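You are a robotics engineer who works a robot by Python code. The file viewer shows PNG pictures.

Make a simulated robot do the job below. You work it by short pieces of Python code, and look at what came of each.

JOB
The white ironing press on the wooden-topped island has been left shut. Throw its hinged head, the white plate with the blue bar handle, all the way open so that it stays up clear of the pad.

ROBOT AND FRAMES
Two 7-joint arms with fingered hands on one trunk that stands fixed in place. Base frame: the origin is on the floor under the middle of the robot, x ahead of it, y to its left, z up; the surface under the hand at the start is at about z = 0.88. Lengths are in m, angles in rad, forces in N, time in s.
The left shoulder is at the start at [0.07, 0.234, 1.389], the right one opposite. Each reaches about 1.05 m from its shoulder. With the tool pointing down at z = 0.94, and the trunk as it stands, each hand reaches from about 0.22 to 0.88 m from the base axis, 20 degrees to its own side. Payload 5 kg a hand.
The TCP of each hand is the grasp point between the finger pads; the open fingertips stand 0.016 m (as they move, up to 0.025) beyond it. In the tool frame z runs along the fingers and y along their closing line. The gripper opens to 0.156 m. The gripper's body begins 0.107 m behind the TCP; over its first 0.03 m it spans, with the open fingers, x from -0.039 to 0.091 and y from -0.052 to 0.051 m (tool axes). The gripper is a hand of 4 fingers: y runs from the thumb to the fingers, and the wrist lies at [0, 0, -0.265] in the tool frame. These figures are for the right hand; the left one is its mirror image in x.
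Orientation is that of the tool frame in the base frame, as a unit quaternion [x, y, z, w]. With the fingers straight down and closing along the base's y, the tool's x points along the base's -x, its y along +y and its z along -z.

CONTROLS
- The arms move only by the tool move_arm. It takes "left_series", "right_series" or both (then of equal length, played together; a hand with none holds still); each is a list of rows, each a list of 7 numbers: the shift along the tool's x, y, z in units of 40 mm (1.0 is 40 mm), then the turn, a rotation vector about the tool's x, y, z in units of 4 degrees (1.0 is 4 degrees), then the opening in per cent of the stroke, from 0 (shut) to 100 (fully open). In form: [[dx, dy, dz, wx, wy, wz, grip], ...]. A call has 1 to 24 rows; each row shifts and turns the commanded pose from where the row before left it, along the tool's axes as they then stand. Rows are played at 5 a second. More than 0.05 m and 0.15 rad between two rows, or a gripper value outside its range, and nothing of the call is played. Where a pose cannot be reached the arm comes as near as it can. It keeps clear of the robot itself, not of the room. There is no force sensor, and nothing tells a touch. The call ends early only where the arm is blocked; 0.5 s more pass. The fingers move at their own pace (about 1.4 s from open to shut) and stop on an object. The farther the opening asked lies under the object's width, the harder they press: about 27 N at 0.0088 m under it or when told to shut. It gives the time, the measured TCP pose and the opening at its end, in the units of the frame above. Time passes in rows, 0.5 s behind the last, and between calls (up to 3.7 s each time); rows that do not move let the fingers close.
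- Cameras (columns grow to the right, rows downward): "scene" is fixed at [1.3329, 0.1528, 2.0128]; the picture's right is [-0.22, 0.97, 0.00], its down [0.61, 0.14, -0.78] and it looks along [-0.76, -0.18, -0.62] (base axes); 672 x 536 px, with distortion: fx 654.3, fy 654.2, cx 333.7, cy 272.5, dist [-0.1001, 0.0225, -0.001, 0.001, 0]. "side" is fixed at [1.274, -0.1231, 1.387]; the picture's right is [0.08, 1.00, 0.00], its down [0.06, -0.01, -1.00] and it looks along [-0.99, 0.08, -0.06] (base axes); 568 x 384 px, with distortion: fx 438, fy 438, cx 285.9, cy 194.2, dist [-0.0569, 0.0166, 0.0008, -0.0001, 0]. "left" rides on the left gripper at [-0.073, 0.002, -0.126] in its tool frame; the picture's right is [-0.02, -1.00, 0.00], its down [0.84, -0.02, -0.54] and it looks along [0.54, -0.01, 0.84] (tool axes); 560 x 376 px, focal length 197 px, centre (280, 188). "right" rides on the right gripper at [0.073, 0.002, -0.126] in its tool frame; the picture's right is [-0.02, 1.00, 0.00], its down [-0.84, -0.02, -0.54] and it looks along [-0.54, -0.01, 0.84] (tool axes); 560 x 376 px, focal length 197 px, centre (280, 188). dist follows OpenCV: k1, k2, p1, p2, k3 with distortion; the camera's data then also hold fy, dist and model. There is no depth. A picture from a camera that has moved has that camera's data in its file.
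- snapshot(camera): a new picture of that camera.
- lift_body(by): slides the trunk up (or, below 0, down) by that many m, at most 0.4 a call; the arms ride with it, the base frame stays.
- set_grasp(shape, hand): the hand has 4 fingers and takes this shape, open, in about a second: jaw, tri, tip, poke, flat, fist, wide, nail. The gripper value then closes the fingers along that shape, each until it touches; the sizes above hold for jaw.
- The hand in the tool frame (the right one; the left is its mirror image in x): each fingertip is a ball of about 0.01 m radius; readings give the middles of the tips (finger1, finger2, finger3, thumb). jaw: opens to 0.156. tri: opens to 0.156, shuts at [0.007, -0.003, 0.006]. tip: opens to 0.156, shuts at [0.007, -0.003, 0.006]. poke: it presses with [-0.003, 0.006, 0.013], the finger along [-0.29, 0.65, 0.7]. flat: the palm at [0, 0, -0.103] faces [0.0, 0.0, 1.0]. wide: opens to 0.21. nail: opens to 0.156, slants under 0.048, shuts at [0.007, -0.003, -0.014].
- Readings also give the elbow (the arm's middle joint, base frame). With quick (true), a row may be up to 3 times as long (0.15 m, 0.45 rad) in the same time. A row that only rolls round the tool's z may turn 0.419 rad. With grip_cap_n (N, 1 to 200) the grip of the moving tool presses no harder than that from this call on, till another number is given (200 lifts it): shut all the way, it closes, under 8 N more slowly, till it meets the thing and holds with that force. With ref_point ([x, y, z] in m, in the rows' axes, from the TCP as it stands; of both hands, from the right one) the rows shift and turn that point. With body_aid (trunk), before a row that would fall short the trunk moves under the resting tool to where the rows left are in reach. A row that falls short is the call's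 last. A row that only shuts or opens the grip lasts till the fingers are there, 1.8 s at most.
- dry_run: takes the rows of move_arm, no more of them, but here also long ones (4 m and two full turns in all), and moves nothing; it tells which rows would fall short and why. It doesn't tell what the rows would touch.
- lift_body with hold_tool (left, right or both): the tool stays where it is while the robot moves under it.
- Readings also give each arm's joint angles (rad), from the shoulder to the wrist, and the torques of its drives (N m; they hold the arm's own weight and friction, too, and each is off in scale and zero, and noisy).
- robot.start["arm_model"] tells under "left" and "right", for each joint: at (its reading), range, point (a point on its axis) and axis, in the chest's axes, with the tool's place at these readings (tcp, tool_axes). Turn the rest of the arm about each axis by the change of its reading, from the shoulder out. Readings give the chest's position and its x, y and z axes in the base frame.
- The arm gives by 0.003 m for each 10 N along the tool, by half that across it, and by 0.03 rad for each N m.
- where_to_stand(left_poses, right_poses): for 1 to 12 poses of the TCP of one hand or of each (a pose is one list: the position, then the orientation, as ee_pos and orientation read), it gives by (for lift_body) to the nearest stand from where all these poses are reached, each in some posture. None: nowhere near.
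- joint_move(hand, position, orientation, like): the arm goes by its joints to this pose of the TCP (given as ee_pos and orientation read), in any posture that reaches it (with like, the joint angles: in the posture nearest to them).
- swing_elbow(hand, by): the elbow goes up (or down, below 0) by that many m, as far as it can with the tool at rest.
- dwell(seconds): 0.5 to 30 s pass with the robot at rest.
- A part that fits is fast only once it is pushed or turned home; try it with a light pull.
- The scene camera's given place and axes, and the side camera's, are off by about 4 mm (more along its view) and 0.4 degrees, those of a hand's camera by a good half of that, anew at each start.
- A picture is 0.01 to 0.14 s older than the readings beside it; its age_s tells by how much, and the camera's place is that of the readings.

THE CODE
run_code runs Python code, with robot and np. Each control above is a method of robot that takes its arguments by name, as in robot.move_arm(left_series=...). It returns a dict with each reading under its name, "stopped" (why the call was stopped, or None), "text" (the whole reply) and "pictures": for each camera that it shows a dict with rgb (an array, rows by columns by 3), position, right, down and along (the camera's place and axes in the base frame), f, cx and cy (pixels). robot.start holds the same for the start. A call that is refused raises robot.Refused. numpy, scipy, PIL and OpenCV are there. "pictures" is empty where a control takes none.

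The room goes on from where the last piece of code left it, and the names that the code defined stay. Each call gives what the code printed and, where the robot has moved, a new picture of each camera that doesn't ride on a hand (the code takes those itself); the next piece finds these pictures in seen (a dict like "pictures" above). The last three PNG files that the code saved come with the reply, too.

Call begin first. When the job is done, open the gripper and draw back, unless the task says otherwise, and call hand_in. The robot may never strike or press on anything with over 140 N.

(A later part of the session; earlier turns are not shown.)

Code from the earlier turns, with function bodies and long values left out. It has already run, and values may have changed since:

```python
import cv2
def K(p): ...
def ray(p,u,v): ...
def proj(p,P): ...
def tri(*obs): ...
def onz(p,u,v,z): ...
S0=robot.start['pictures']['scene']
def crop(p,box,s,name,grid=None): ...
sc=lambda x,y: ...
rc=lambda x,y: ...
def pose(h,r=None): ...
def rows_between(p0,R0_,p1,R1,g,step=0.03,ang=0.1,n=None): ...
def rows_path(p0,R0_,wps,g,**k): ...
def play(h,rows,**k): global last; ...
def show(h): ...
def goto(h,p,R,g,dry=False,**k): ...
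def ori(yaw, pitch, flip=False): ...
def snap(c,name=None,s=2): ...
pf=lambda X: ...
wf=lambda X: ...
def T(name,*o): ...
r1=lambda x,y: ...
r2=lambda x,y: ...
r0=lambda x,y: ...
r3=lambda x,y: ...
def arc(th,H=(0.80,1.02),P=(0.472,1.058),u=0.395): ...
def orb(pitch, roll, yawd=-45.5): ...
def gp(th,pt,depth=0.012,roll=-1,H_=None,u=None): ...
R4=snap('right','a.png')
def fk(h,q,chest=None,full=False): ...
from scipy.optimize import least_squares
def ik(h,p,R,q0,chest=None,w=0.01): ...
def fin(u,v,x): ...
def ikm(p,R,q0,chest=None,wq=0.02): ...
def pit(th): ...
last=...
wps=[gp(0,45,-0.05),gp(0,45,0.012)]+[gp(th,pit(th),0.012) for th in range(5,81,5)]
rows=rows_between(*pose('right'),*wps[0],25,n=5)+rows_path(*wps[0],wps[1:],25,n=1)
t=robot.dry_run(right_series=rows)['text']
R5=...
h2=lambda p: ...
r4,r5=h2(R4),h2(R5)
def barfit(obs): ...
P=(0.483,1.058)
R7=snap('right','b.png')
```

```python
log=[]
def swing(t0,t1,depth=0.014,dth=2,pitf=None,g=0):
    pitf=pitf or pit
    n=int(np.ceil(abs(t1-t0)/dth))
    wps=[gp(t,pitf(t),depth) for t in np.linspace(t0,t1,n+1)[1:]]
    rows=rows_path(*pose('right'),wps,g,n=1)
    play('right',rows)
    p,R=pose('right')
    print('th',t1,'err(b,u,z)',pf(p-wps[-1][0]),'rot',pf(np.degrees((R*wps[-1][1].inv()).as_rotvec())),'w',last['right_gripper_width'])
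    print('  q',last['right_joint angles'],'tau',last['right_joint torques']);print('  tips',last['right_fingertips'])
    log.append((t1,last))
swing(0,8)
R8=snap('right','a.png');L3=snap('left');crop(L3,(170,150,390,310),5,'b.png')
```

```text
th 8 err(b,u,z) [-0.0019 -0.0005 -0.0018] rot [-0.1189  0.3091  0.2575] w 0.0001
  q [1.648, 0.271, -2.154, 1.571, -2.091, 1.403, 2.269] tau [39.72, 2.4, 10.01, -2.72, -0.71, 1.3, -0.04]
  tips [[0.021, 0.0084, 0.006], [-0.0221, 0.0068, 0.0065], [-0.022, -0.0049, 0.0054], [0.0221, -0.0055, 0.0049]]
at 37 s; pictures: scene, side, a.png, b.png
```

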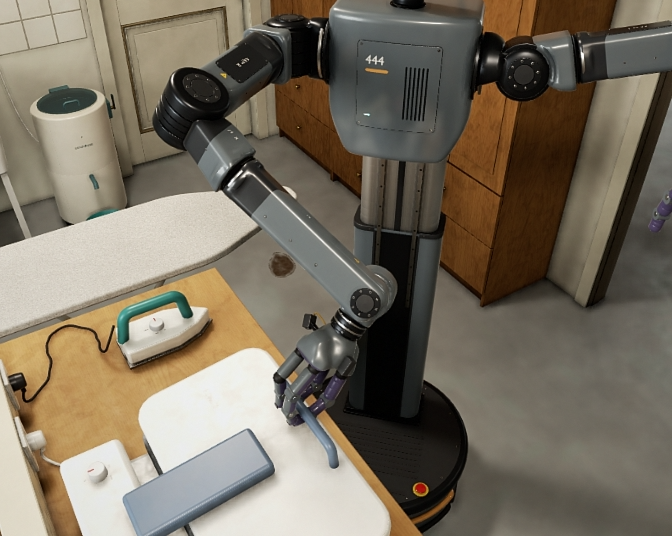

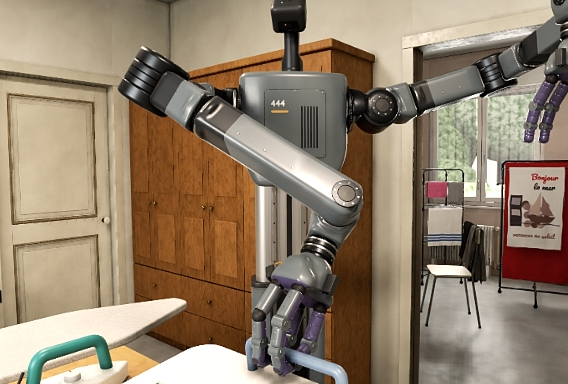

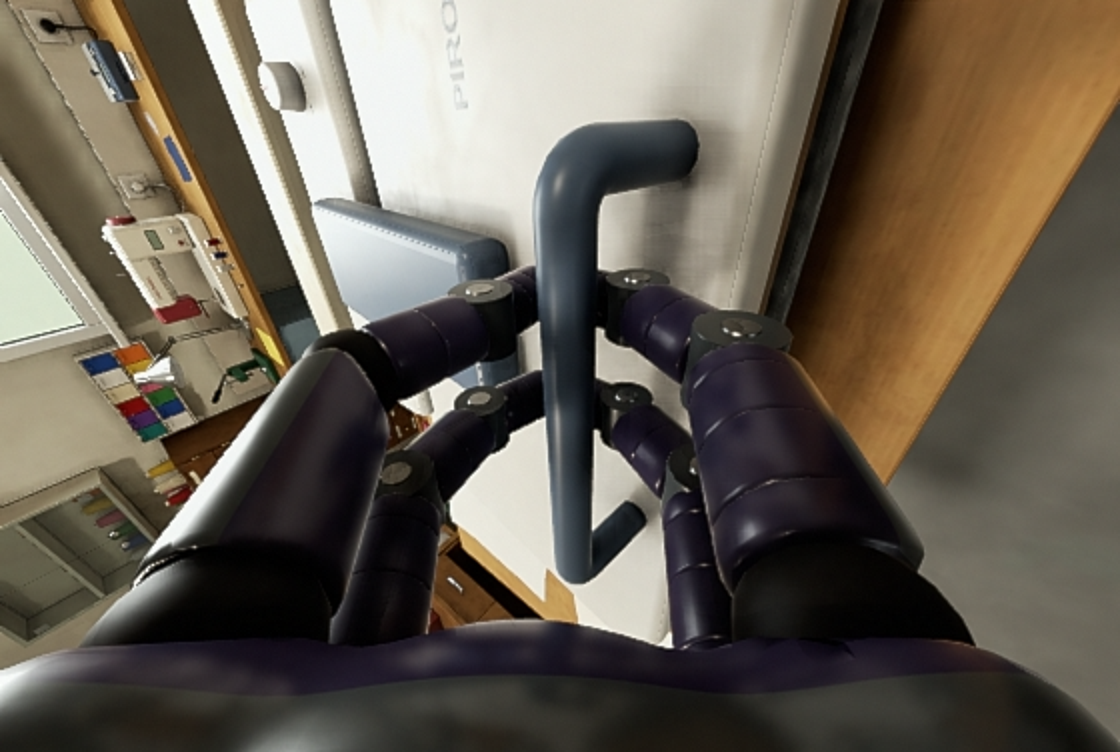

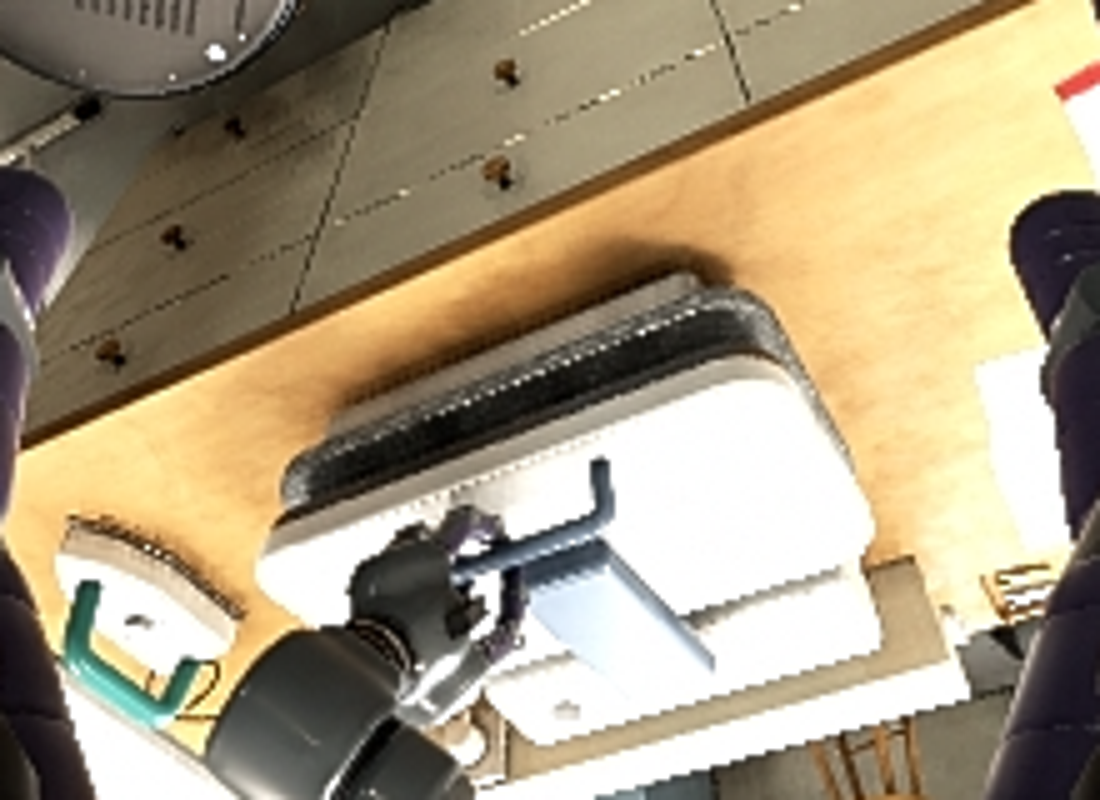

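```python
swing(8,16)
swing(16,25)
R9=snap('right','a.png');L3=snap('left');crop(L3,(170,150,390,310),5,'b.png')
```

```text
th 16 err(b,u,z) [-0.0012  0.0003  0.0003] rot [ 0.2285 -0.261  -0.2698] w 0.0001
  q [1.716, 0.382, -2.098, 1.616, -2.004, 1.384, 2.155] tau [38.71, 1.92, 10.09, -3.81, -0.71, 1.2, -0.07]
  tips [[0.021, 0.0084, 0.006], [-0.0221, 0.0068, 0.0065], [-0.022, -0.0049, 0.0054], [0.0221, -0.0055, 0.0049]]
th 25 err(b,u,z) [ 0.0005 -0.     -0.0006] rot [-0.0325 -0.2994  0.3677] w 0.0001
  q [1.768, 0.499, -2.037, 1.616, -1.888, 1.363, 1.976] tau [39.24, 3.3, 10.92, -4.97, -0.81, 0.7, 0.0]
  tips [[0.021, 0.0084, 0.006], [-0.0221, 0.0068, 0.0065], [-0.022, -0.0049, 0.0054], [0.0221, -0.0055, 0.0049]]
at 40 s; pictures: scene, side, a.png, b.png
```

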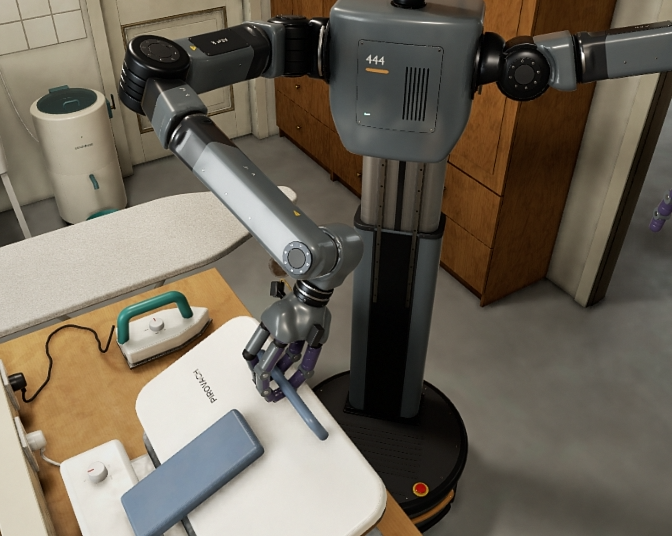

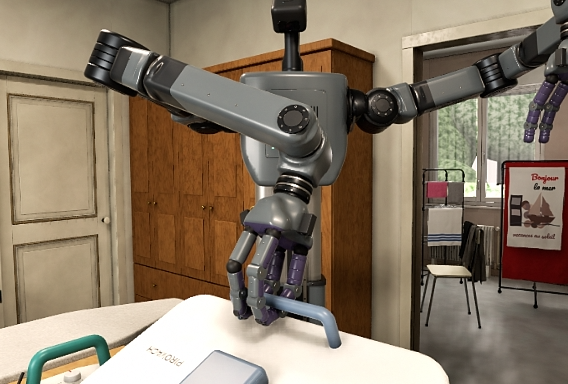

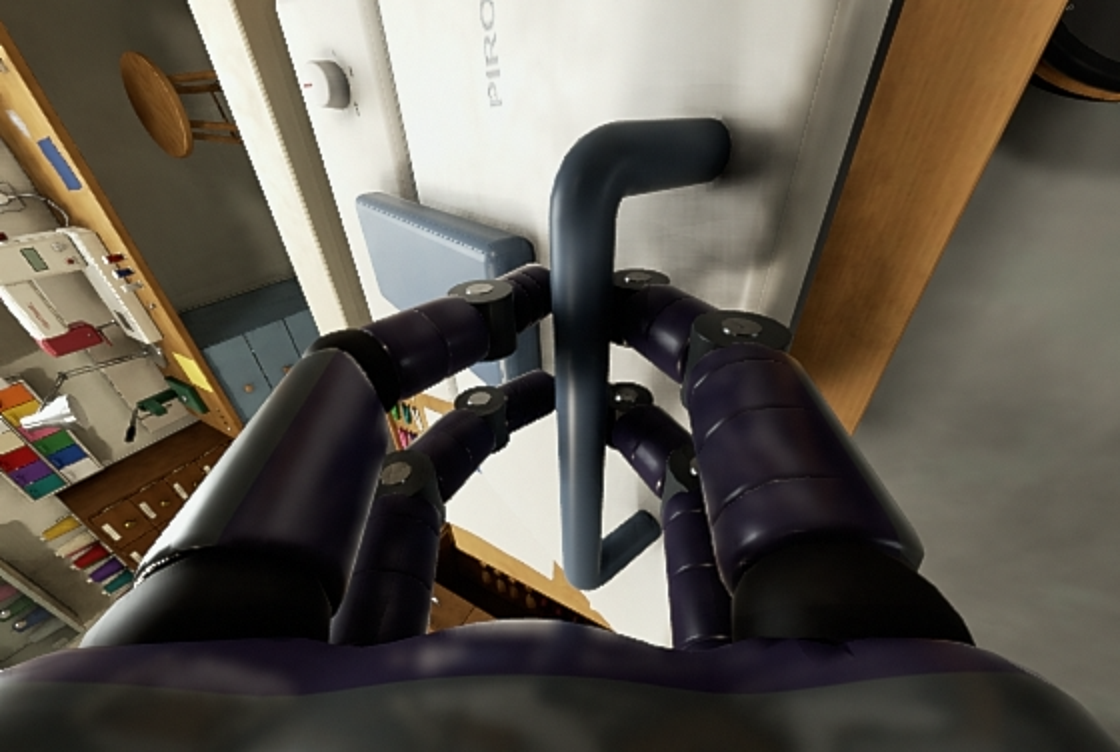

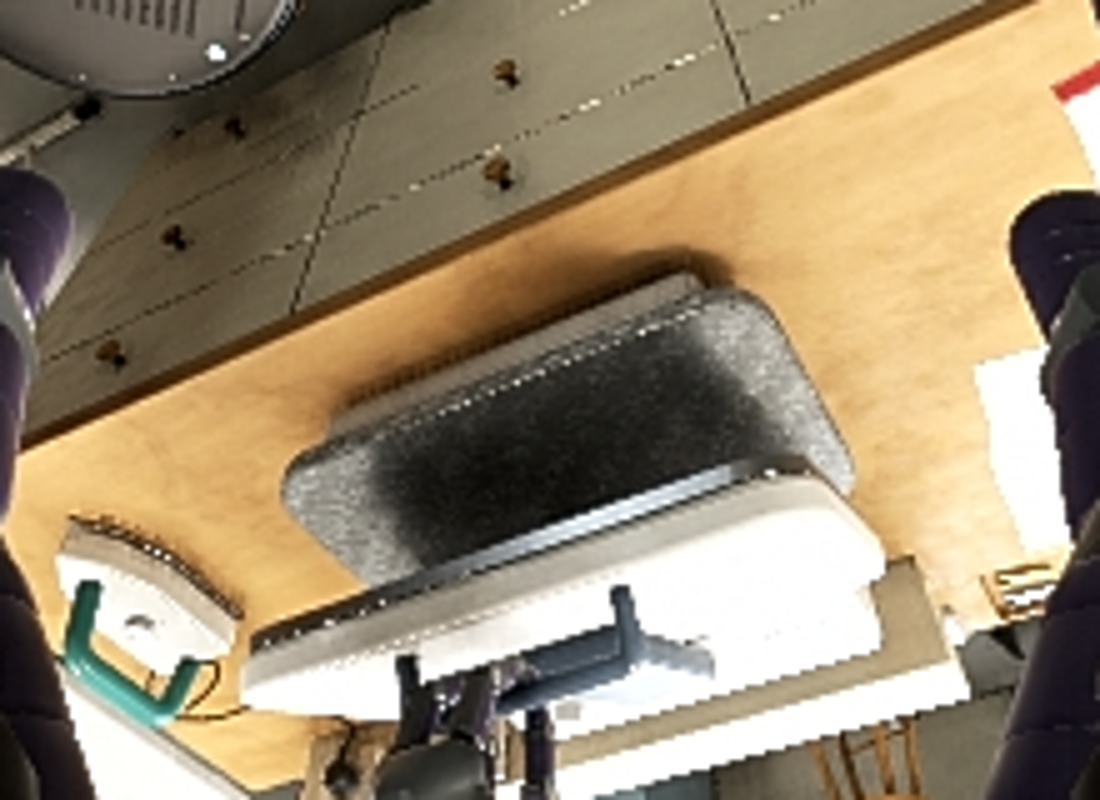

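```python
def onu(p,u,v,uu):
    o,r=ray(p,u,v);o=pf(o);r=pf(r);return o+r*(uu-o[1])/r[1]
def barloc(p,near,far,foot):
    r=h2(p)
    a=onu(*r(*near),0.315);b=onu(*r(*far),0.495);f=onu(*r(*foot),0.3136)
    return a,b,f
print(barloc(R7,(565,170),(567,570),(668,148)))
print(barloc(R8,(576,168),(574,566),(678,147)))
print(barloc(R9,(592,166),(585,571),(709,147)))
S25=seen['scene'];D25=seen['side']
crop(S25,(90,300,400,536),4,'a.png');crop(S0,(90,300,400,536),4,'b.png');crop(D25,(120,260,420,384),4,'c.png')
```

```text
(array([0.4783, 0.315 , 1.0609]), array([0.4838, 0.495 , 1.058 ]), array([0.4858, 0.3136, 1.0043]))
(array([0.4825, 0.315 , 1.1008]), array([0.4882, 0.495 , 1.0949]), array([0.4825, 0.3136, 1.0458]))
(array([0.5205, 0.315 , 1.1919]), array([0.5222, 0.495 , 1.1859]), array([0.5032, 0.3136, 1.1424]))
at 40 s; pictures: a.png, b.png, c.png
```

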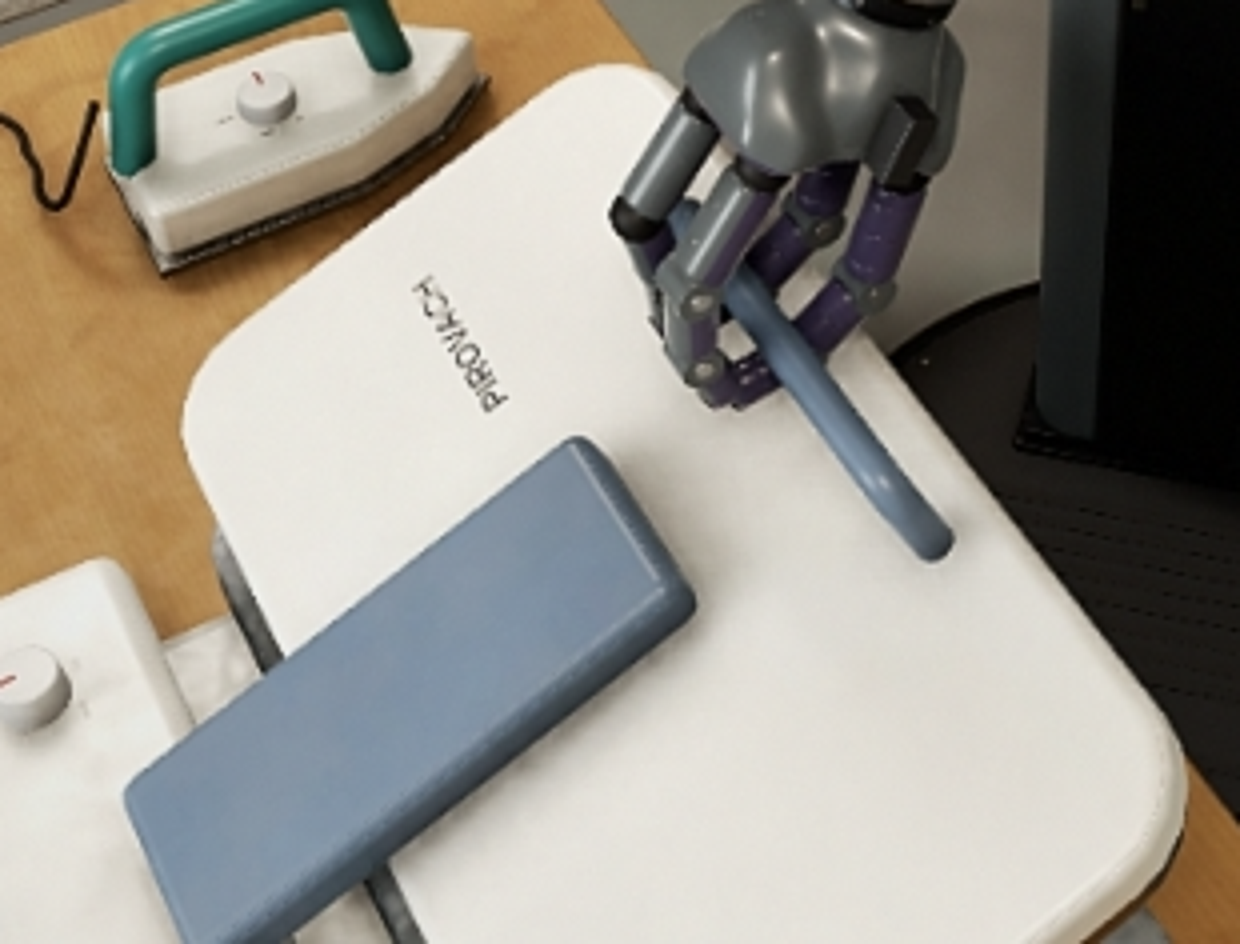

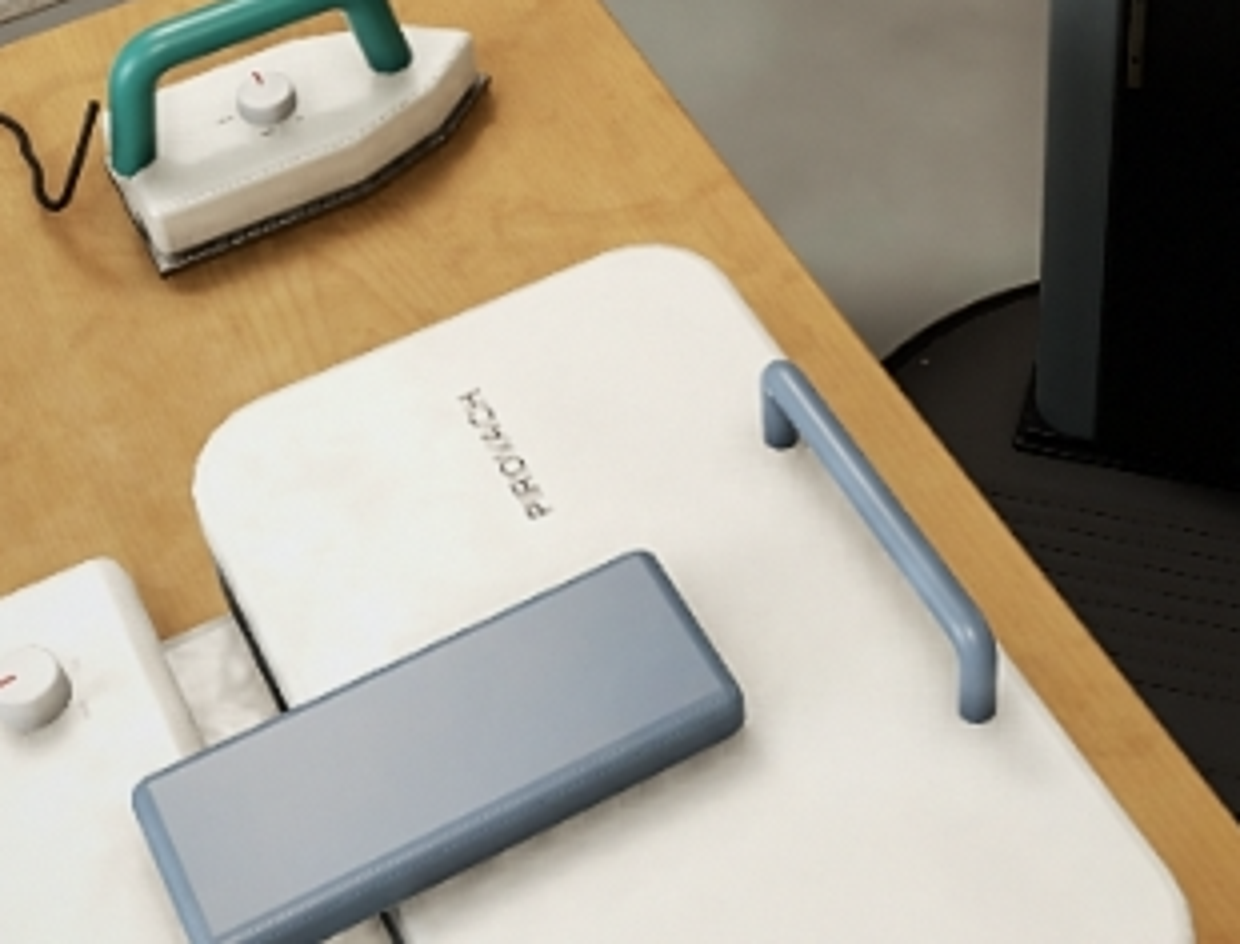

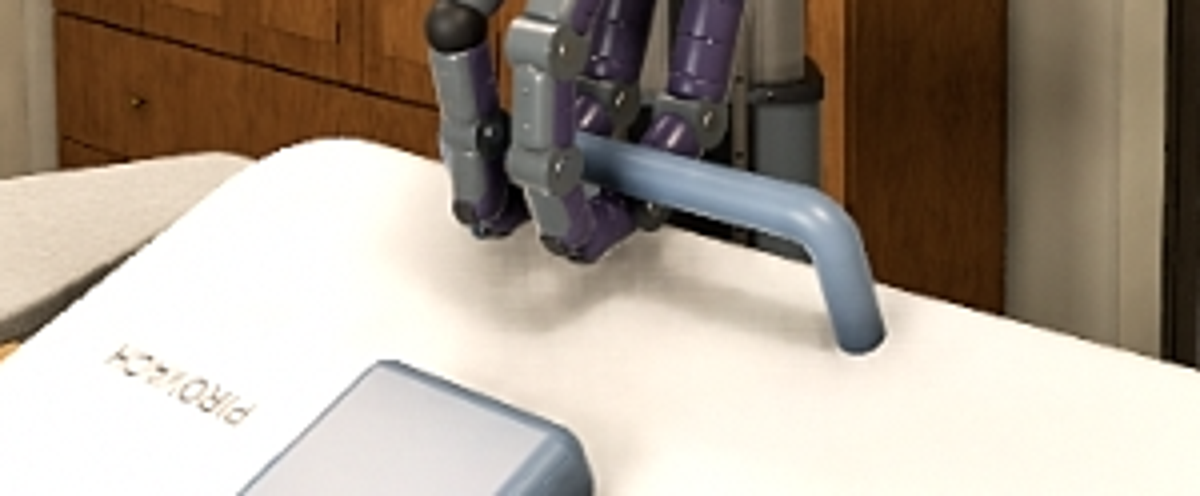

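```python
c4=lambda p:(lambda x,y:(p,90+x/4-.375,300+y/4-.375))
a0,a1=c4(S0),c4(S25)
pairs=[(a0(540,512),a1(493,403),0.291),(a0(468,393),a1(423,283),0.208),(a0(640,556),a1(575,443),0.357),(a0(727,682),a1(662,585),0.445),(a0(147,790),a1(135,793),0.361),(a0(978,712),a1(934,548),0.497),(a0(972,628),a1(878,480),0.493)]
A=[];B=[]
for s0,s1,uu in pairs:
    a=onu(*s0,uu)[[0,2]];b=onu(*s1,uu)[[0,2]];A.append(a);B.append(b);print(a,b)
def rigid(A,B):
    A=np.array(A);B=np.array(B)
    def f(x):
        t=np.radians(x[2]);Rm=np.array([[np.cos(t),np.sin(t)],[-np.sin(t),np.cos(t)]])
        return ((A-x[:2])@Rm.T+x[:2]-B).ravel()
    s=least_squares(f,[0.8,1.02,25]);return s.x,s.fun
print(rigid(A,B))
print(rigid(A+[np.array([0.481,1.0595])]*4,B+[np.array([0.5213,1.189])]*4))
```

```text
[0.597  1.0186] [0.6097 1.1053]
[0.5979 1.0216] [0.6091 1.1071]
[0.5743 1.0443] [0.5962 1.1378]
[0.5748 1.0566] [0.5982 1.1417]
[0.8075 1.0456] [0.8124 1.0472]
[0.4807 1.0276] [0.5014 1.1584]
[0.4812 1.085 ] [0.5234 1.2115]
(array([ 0.8152,  1.0373, 22.6179]), array([-0.0031, -0.0013, -0.0006, -0.0007, -0.0008, -0.0014,  0.0025,
        0.0059, -0.0012,  0.0007,  0.0013, -0.0014,  0.0019, -0.0017]))
(array([ 0.8094,  1.0348, 23.445 ]), array([-0.0016, -0.0008,  0.001 , -0.0002,  0.0012, -0.0007,  0.0046,
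        0.0065, -0.0005, -0.0017,  0.0036,  0.0006,  0.0049, -0.0001,
       -0.0033, -0.0009, -0.0033, -0.0009, -0.0033, -0.0009, -0.0033,
       -0.0009]))
at 40 s; pictures: none, as the robot has not moved
```

```python
H=(0.812,1.027)
th_now=24.3
def step_to(t,depth=0.015,pitf=None):
    pitf=pitf or pit
    tp,tR=gp(t,pitf(t),depth)
    play('right',rows_between(*pose('right'),tp,tR,0,step=0.006,ang=0.05))
    p,R=pose('right');e=pf(p-tp)
    tr=np.radians(t+5.4);tang=np.array([np.sin(tr),0,np.cos(tr)]);rad=np.array([-np.cos(tr),0,np.sin(tr)])
    tips=np.array(last['right_fingertips'])
    tau=np.array(last['right_joint torques'])
    print(f"{t:5.1f} et {e@tang*1000:5.1f} er {e@rad*1000:5.1f} eu {e[1]*1000:5.1f} tau",tau,'tipy',tips[:,1],'q4',last['right_joint angles'][3])
    log.append((t,last))
    return e@tang,e@rad,tau,tips
def creep(t1,d=2,**k):
    global th_now
    tau0=np.array(last['right_joint torques'])
    while th_now<t1-1e-6:
        th_now=min(t1,th_now+d)
        et,er,tau,tips=step_to(th_now,**k)
        if last['stopped'] or abs(et)>0.0035 or abs(er)>0.004 or np.abs(tau-tau0)[4:6].max()>1.3 or np.abs(tau-tau0)[:4].max()>7 or np.abs(tips[:,1]).max()>0.0115:
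            print('HALT');return False
        tau0=tau
    return True
creep(45)
R10=snap('right','a.png');L3=snap('left');crop(L3,(170,150,390,340),5,'b.png')
```

```text
26.3 et   1.1 er  -3.5 eu  -0.3 tau [41.36  1.01 12.71 -3.74 -0.01  0.66 -0.07] tipy [ 0.0084  0.0068 -0.0049 -0.0055] q4 1.607
 28.3 et   1.4 er  -1.7 eu   1.0 tau [40.43 -0.5  13.91 -1.41  0.7   0.27 -0.04] tipy [ 0.0084  0.0068 -0.0049 -0.0055] q4 1.613
 30.3 et  -1.5 er  -1.8 eu   0.1 tau [40.66 -0.67 14.14 -1.49  1.05  0.31  0.02] tipy [ 0.0084  0.0068 -0.0049 -0.0055] q4 1.602
 32.3 et   0.4 er   1.1 eu   0.7 tau [40.67 -1.12 14.24 -1.79  1.08  0.19 -0.03] tipy [ 0.0084  0.0068 -0.0049 -0.0055] q4 1.59
 34.3 et   1.0 er   1.5 eu  -0.2 tau [41.22  0.61 13.78 -1.55  0.96  0.62 -0.04] tipy [ 0.0084  0.0068 -0.0049 -0.0055] q4 1.581
 36.3 et   0.1 er   2.5 eu  -1.5 tau [40.67  1.1  12.82 -2.61  0.46  0.34 -0.03] tipy [ 0.0084  0.0068 -0.0049 -0.0055] q4 1.552
 38.3 et  -1.8 er  -0.9 eu  -0.3 tau [40.6   0.85 12.8  -4.8  -0.03  0.01 -0.02] tipy [ 0.0084  0.0068 -0.0049 -0.0055] q4 1.536
 40.3 et   0.3 er   1.1 eu   1.0 tau [40.98  1.1  12.63 -4.67 -0.01  0.05 -0.08] tipy [ 0.0084  0.0068 -0.0049 -0.0055] q4 1.508
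 42.3 et   0.6 er   0.7 eu  -0.3 tau [40.55  2.09 11.9  -5.16 -0.31 -0.02 -0.01] tipy [ 0.0084  0.0068 -0.0049 -0.0055] q4 1.478
 44.3 et  -0.3 er   1.7 eu   0.8 tau [40.33  1.47 12.11 -5.65 -0.14  0.    0.02] tipy [ 0.0084  0.0068 -0.0049 -0.0055] q4 1.452
 45.0 et  -0.2 er   0.7 eu   0.1 tau [40.38  2.45 11.38 -5.42 -0.49  0.34  0.04] tipy [ 0.0084  0.0068 -0.0049 -0.0055] q4 1.447
at 49 s; pictures: scene, side, a.png, b.png
```

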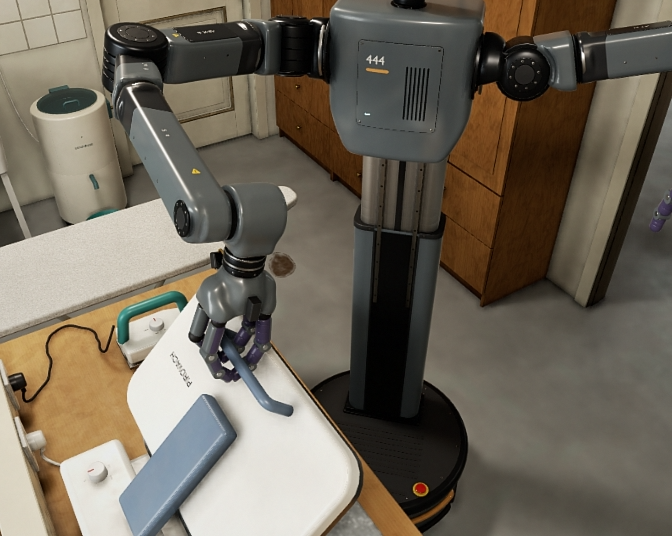

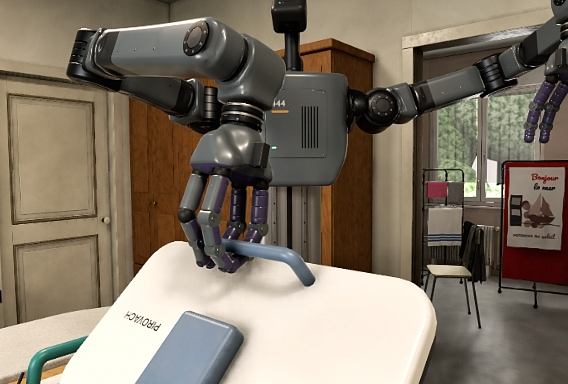

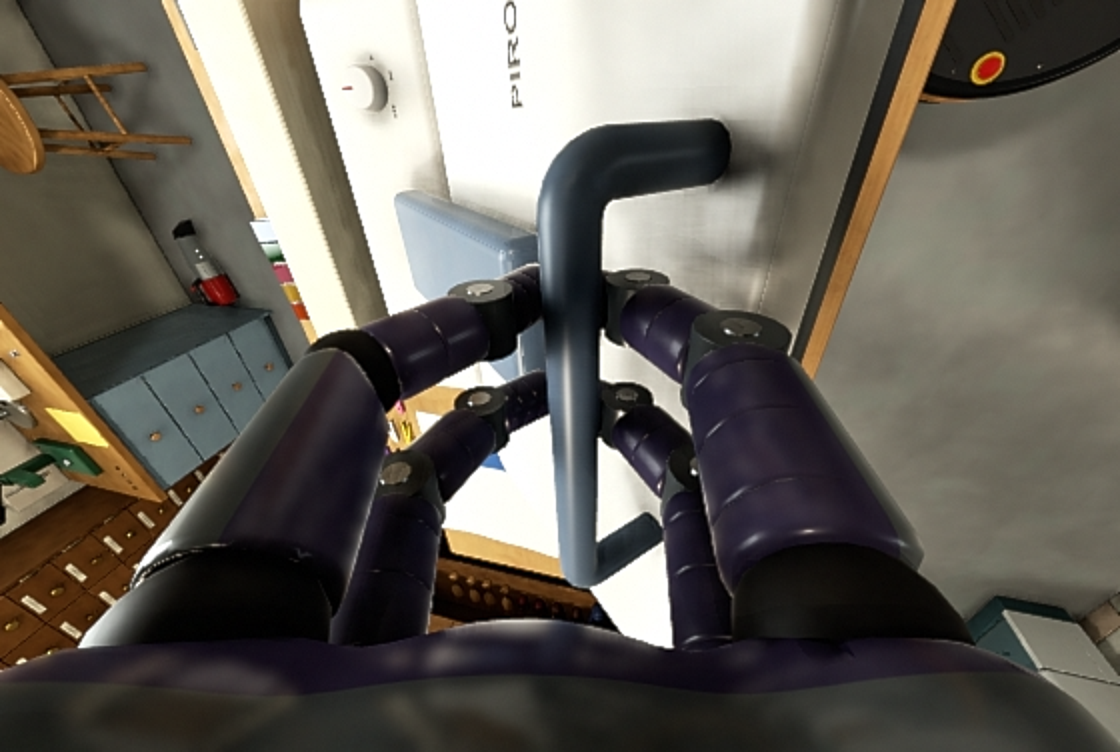

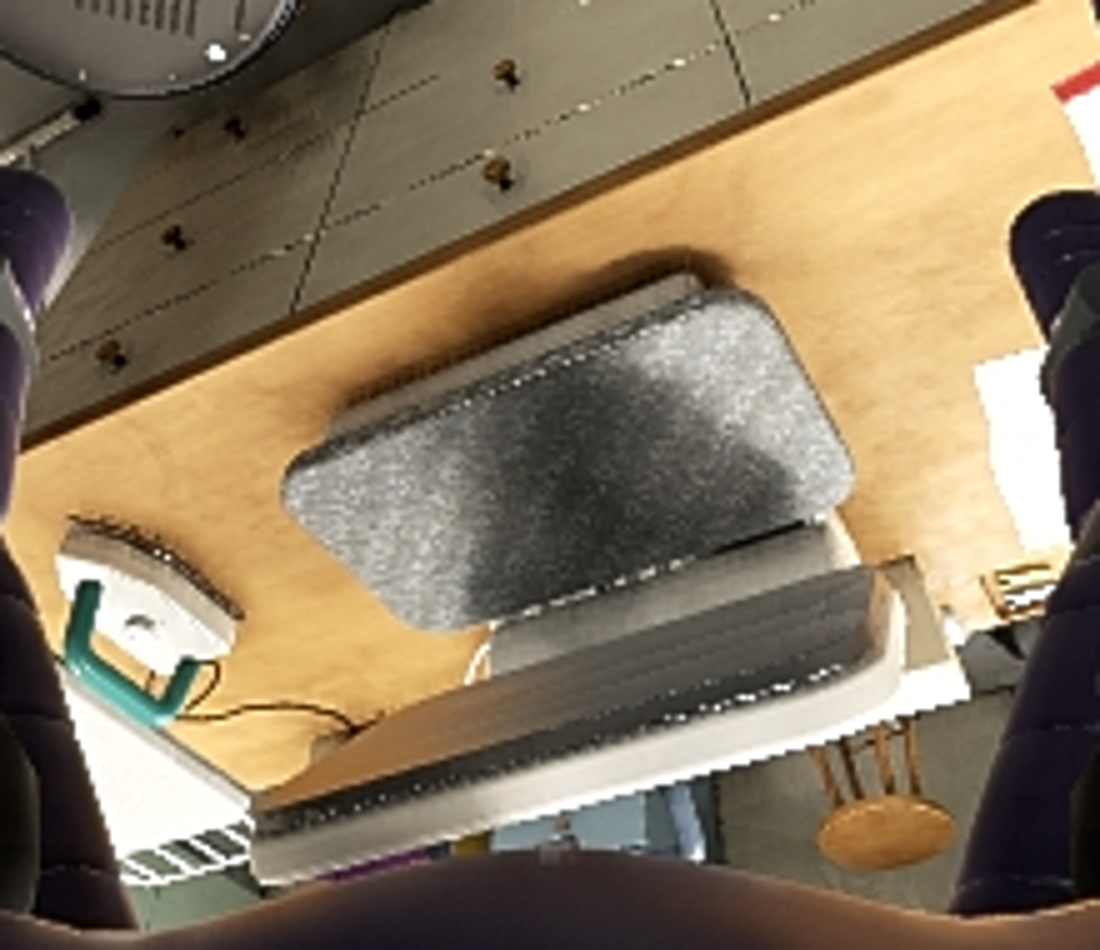

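```python
print(barloc(R10,(580,169),(580,568),(709,148)),pf(arc(45,H,P,0.4)))
creep(62,d=1.7,depth=0.016)
R11=snap('right','a.png');L3=snap('left');crop(L3,(170,150,390,340),5,'b.png')
```

```text
(array([0.5904, 0.315 , 1.2942]), array([0.5941, 0.495 , 1.2766]), array([0.5626, 0.3136, 1.2572])) [0.6013 0.4    1.2816]
 46.7 et  -1.2 er   0.1 eu   0.5 tau [39.22  2.26 11.25 -5.76 -0.4   0.13  0.01] tipy [ 0.0084  0.0068 -0.0049 -0.0055] q4 1.408
 48.4 et   1.3 er  -0.8 eu   0.5 tau [40.35  2.81 10.77 -5.42 -0.35  0.06 -0.03] tipy [ 0.0084  0.0068 -0.0049 -0.0055] q4 1.388
 50.1 et   0.7 er  -1.9 eu  -1.0 tau [40.79  2.32 11.4  -5.2  -0.31  0.27  0.03] tipy [ 0.0084  0.0068 -0.0049 -0.0055] q4 1.353
 51.8 et  -2.1 er  -0.4 eu  -0.9 tau [42.04  1.64 11.96 -4.76  0.2   0.12 -0.02] tipy [ 0.0084  0.0068 -0.0049 -0.0055] q4 1.325
 53.5 et   1.6 er   0.7 eu   0.2 tau [42.18  0.56 12.55 -4.46  0.41 -0.26 -0.08] tipy [ 0.0084  0.0068 -0.0049 -0.0055] q4 1.276
 55.2 et  -0.4 er   0.5 eu   0.3 tau [42.32  0.96 11.95 -4.7   0.37 -0.38  0.01] tipy [ 0.0084  0.0068 -0.0049 -0.0055] q4 1.25
 56.9 et   0.3 er   0.9 eu  -0.9 tau [42.07  1.39 11.38 -4.87  0.22 -0.47  0.05] tipy [ 0.0084  0.0068 -0.0049 -0.0055] q4 1.204
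 58.6 et  -0.6 er   1.0 eu   2.1 tau [41.24  0.25 10.76 -4.88  0.29 -0.62  0.07] tipy [ 0.0084  0.0068 -0.0049 -0.0055] q4 1.157
 60.3 et  -0.1 er  -0.5 eu  -0.1 tau [40.88  1.71  9.92 -5.58 -0.08 -0.24 -0.05] tipy [ 0.0084  0.0068 -0.0049 -0.0055] q4 1.119
 62.0 et  -0.2 er  -0.1 eu   1.0 tau [41.33  1.93  9.31 -4.8   0.04 -0.14 -0.01] tipy [ 0.0084  0.0068 -0.0049 -0.0055] q4 1.068
at 57 s; pictures: scene, side, a.png, b.png
```

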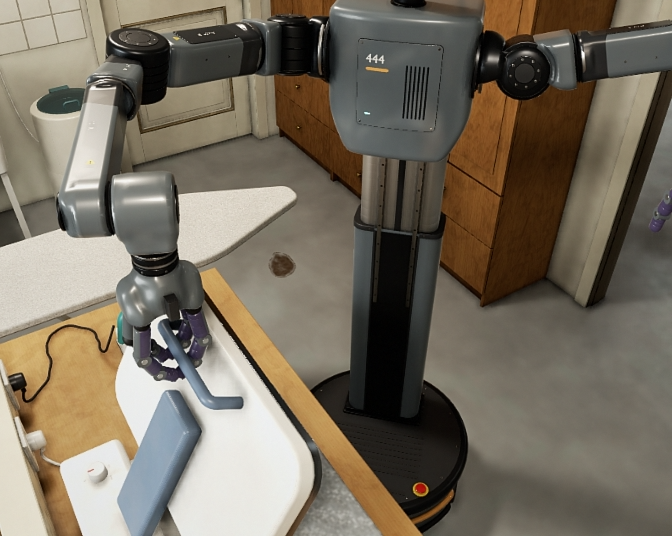

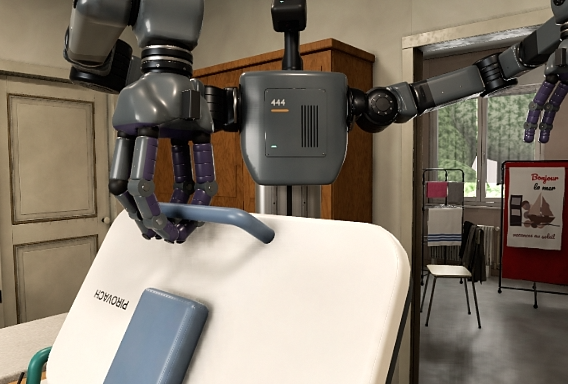

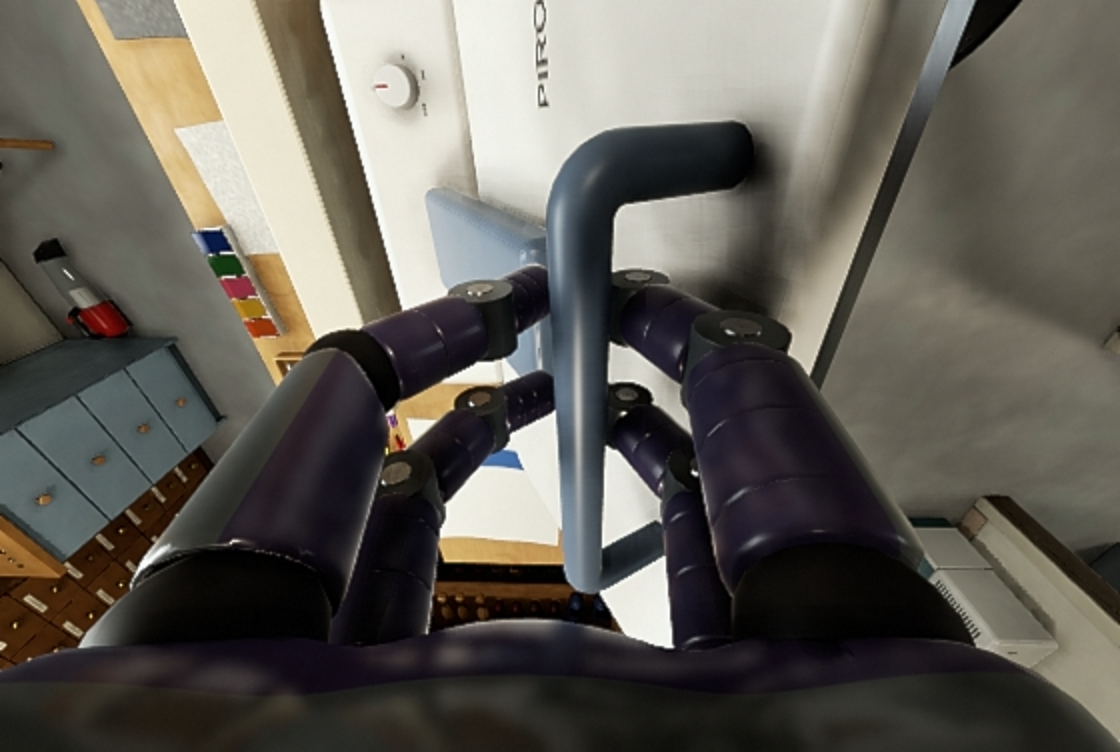

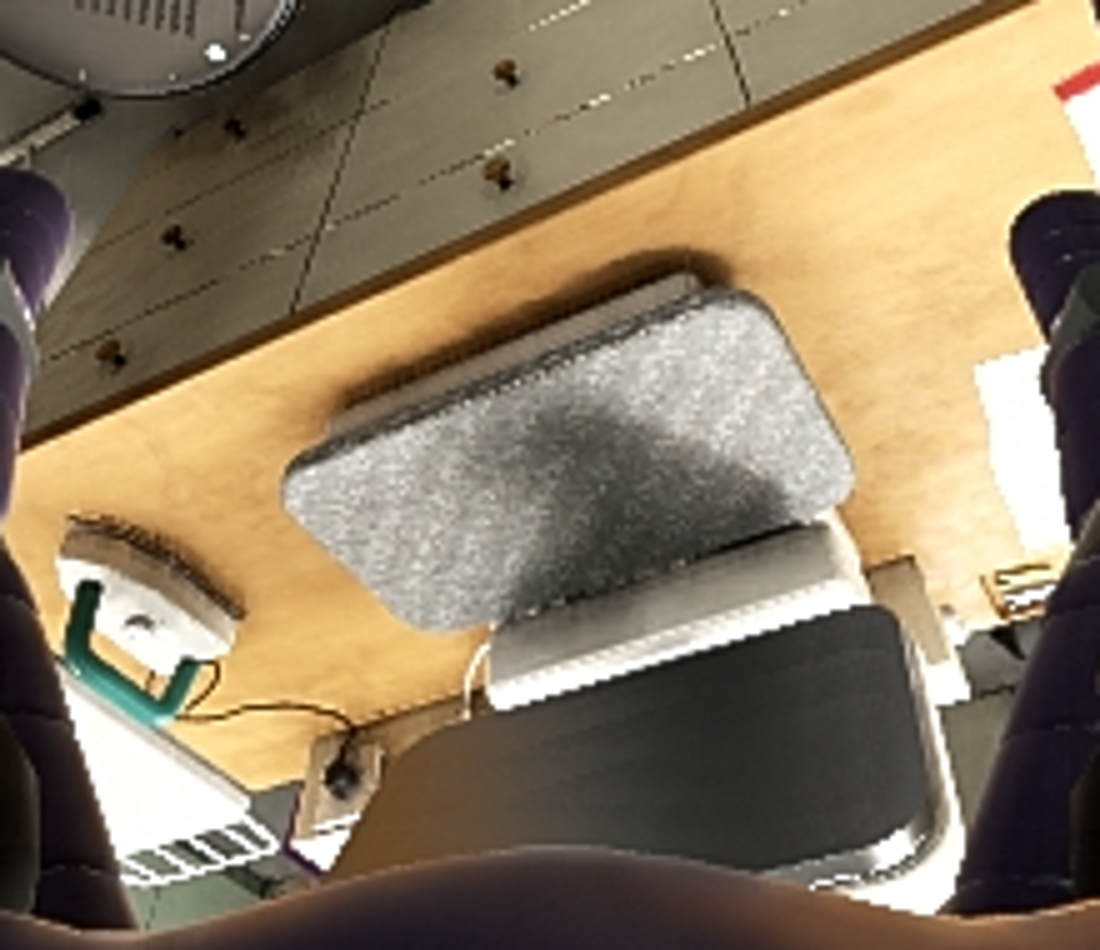

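```python
creep(75,d=1.5,depth=0.016)
R12=snap('right','a.png');crop(seen['side'],(40,120,440,384),3,'b.png')
```

```text
63.5 et   0.7 er   1.3 eu   0.0 tau [41.15  2.    8.99 -5.06 -0.03 -0.01 -0.02] tipy [ 0.0084  0.0068 -0.0049 -0.0055] q4 1.03
 65.0 et  -1.2 er  -0.1 eu  -1.1 tau [43.71  3.16  8.93 -5.69 -0.22 -0.34  0.01] tipy [ 0.0084  0.0068 -0.0049 -0.0055] q4 0.976
 66.5 et  -7.8 er  -0.3 eu  -0.3 tau [ 52.44   7.94  10.19 -13.03  -2.31  -2.51   0.05] tipy [ 0.0085  0.0095 -0.0036 -0.0041] q4 0.941
HALT
at 59 s; pictures: scene, side, a.png, b.png
```

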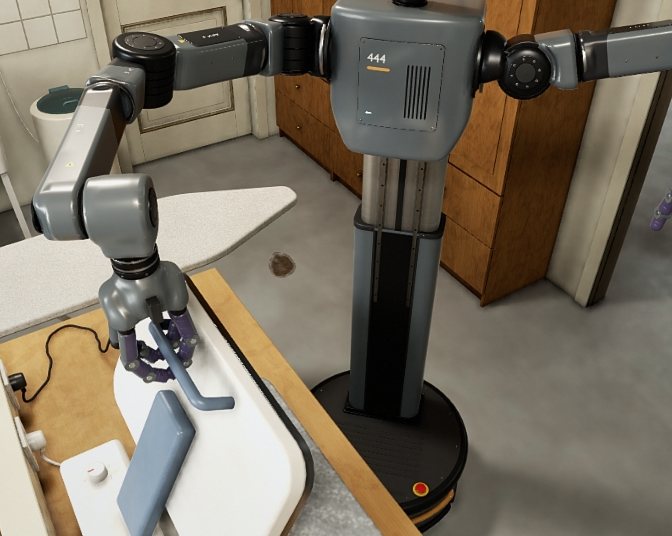

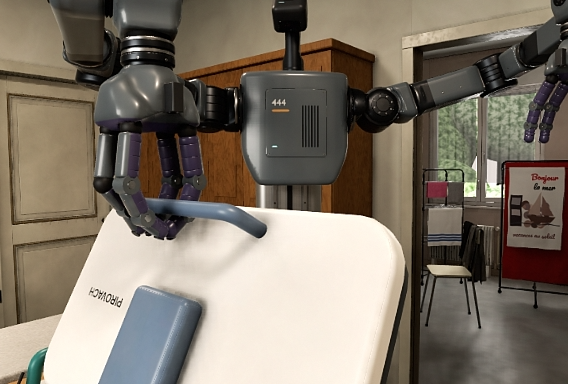

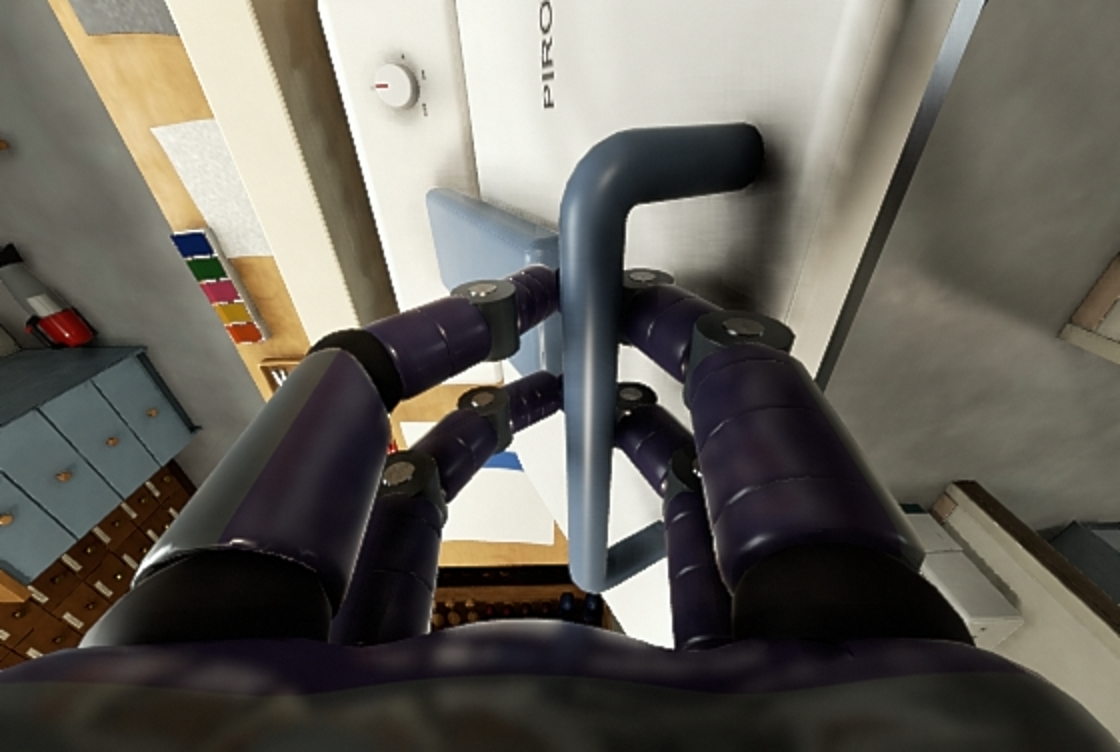

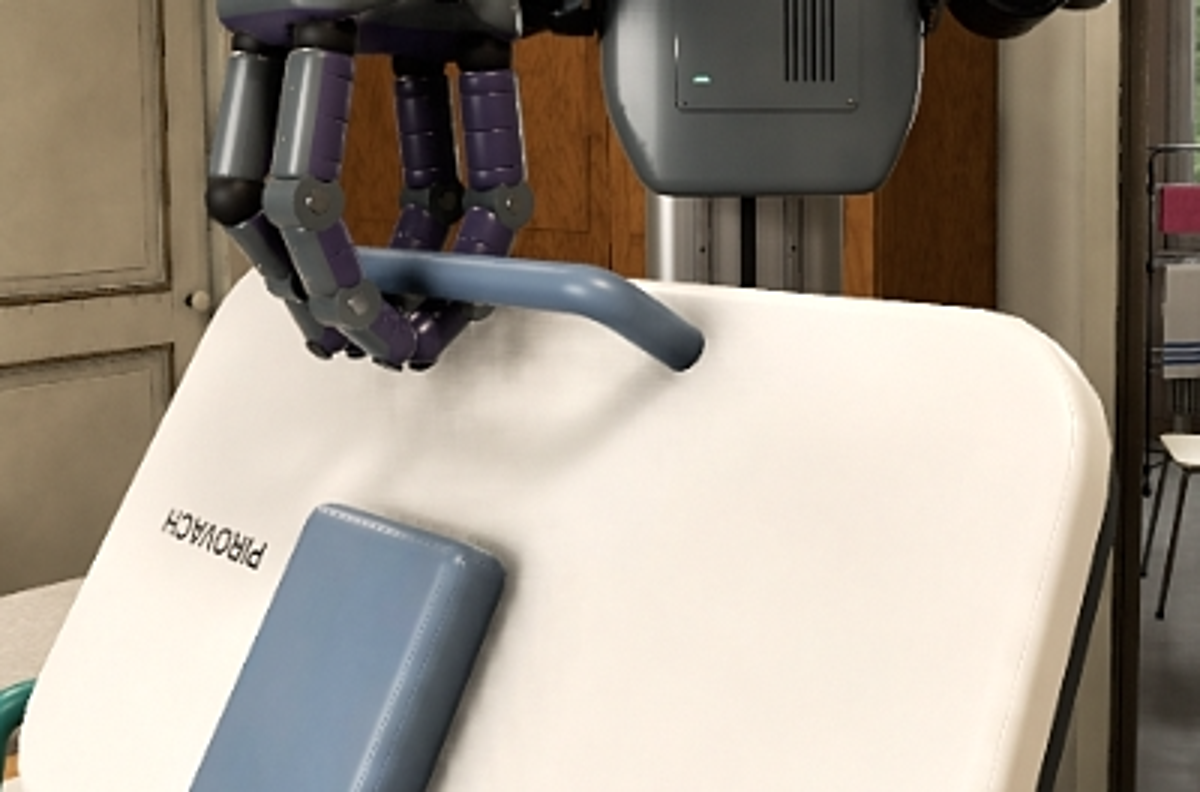

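```python
Dstop=seen['side'];Sstop=seen['scene']
def shift(dw,g=0,n=2):
    p,R=pose('right');d=R.inv().apply(dw)/n/0.04
    play('right',[[*map(float,d),0,0,0,g]]*n)
def flow(a,b,box):
    A=cv2.cvtColor(a['rgb'],cv2.COLOR_RGB2GRAY).astype(np.float32);B=cv2.cvtColor(b['rgb'],cv2.COLOR_RGB2GRAY).astype(np.float32)
    x0,y0,x1,y1=box;m=14
    res=cv2.matchTemplate(B[y0-m:y1+m,x0-m:x1+m],A[y0:y1,x0:x1],cv2.TM_CCOEFF_NORMED)
    j,i=np.unravel_index(res.argmax(),res.shape)
    def sub(l,c,r): return 0.5*(l-r)/(l-2*c+r)
    try: return np.round([i-m+sub(*res[j,i-1:i+2]),j-m+sub(*res[j-1:j+2,i]),res.max()],2)
    except Exception: return (i-m,j-m,res.max())
def state():
    p,R=pose('right')
    D=snap('side');S=snap('scene')
    print('tcp',pf(p),'tau',last['right_joint torques'],'tipy',np.array(last['right_fingertips'])[:,1])
    print('   lid shift px: side',flow(Dstop,D,(240,213,280,245)),'scene',flow(Sstop,S,(205,390,245,416)),' base knob',flow(S0,S,(82,458,112,490)))
    return D,S
tr=np.radians(65+5.4);tang=wf([np.sin(tr),0,np.cos(tr)]);rad=wf([-np.cos(tr),0,np.sin(tr)])
state()
for i in range(4):
    shift(-0.004*tang);state()
R13=snap('right','a.png')
```

```text
tcp [0.7019 0.3777 1.3224] tau [52.44, 7.94, 10.19, -13.03, -2.31, -2.51, 0.05] tipy [ 0.0085  0.0095 -0.0036 -0.0041]
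   lid shift px: side [0.01 0.   1.  ] scene [0. 0. 1.]  base knob [-0.01 -0.02  1.  ]
tcp [0.7015 0.3776 1.3222] tau [48.78, 6.0, 10.12, -10.63, -1.49, -1.71, 0.09] tipy [ 0.0085  0.0076 -0.0036 -0.0041]
   lid shift px: side [0.01 0.   1.  ] scene [ 0. -0.  1.]  base knob [-0.01 -0.02  1.  ]
tcp [0.7    0.3772 1.3209] tau [43.45, 3.14, 9.29, -7.34, -0.46, -0.97, 0.01] tipy [ 0.0085  0.0076 -0.0036 -0.0041]
   lid shift px: side [0.01 0.01 1.  ] scene [0.01 0.   1.  ]  base knob [-0.01 -0.02  1.  ]
tcp [0.6999 0.3781 1.3208] tau [39.88, 1.04, 9.29, -4.16, 0.55, -0.06, -0.07] tipy [ 0.0079  0.0076 -0.0036 -0.0041]
   lid shift px: side [0.01 0.01 1.  ] scene [ 0. -0.  1.]  base knob [-0.01 -0.02  1.  ]
tcp [0.6992 0.3759 1.3184] tau [39.21, -0.73, 9.09, -2.13, 1.18, 0.02, 0.03] tipy [ 0.0079  0.0076 -0.005  -0.0041]
   lid shift px: side [0.01 0.01 1.  ] scene [0.01 0.   1.  ]  base knob [-0.01 -0.01  1.  ]
at 62 s; pictures: scene, side, a.png
```

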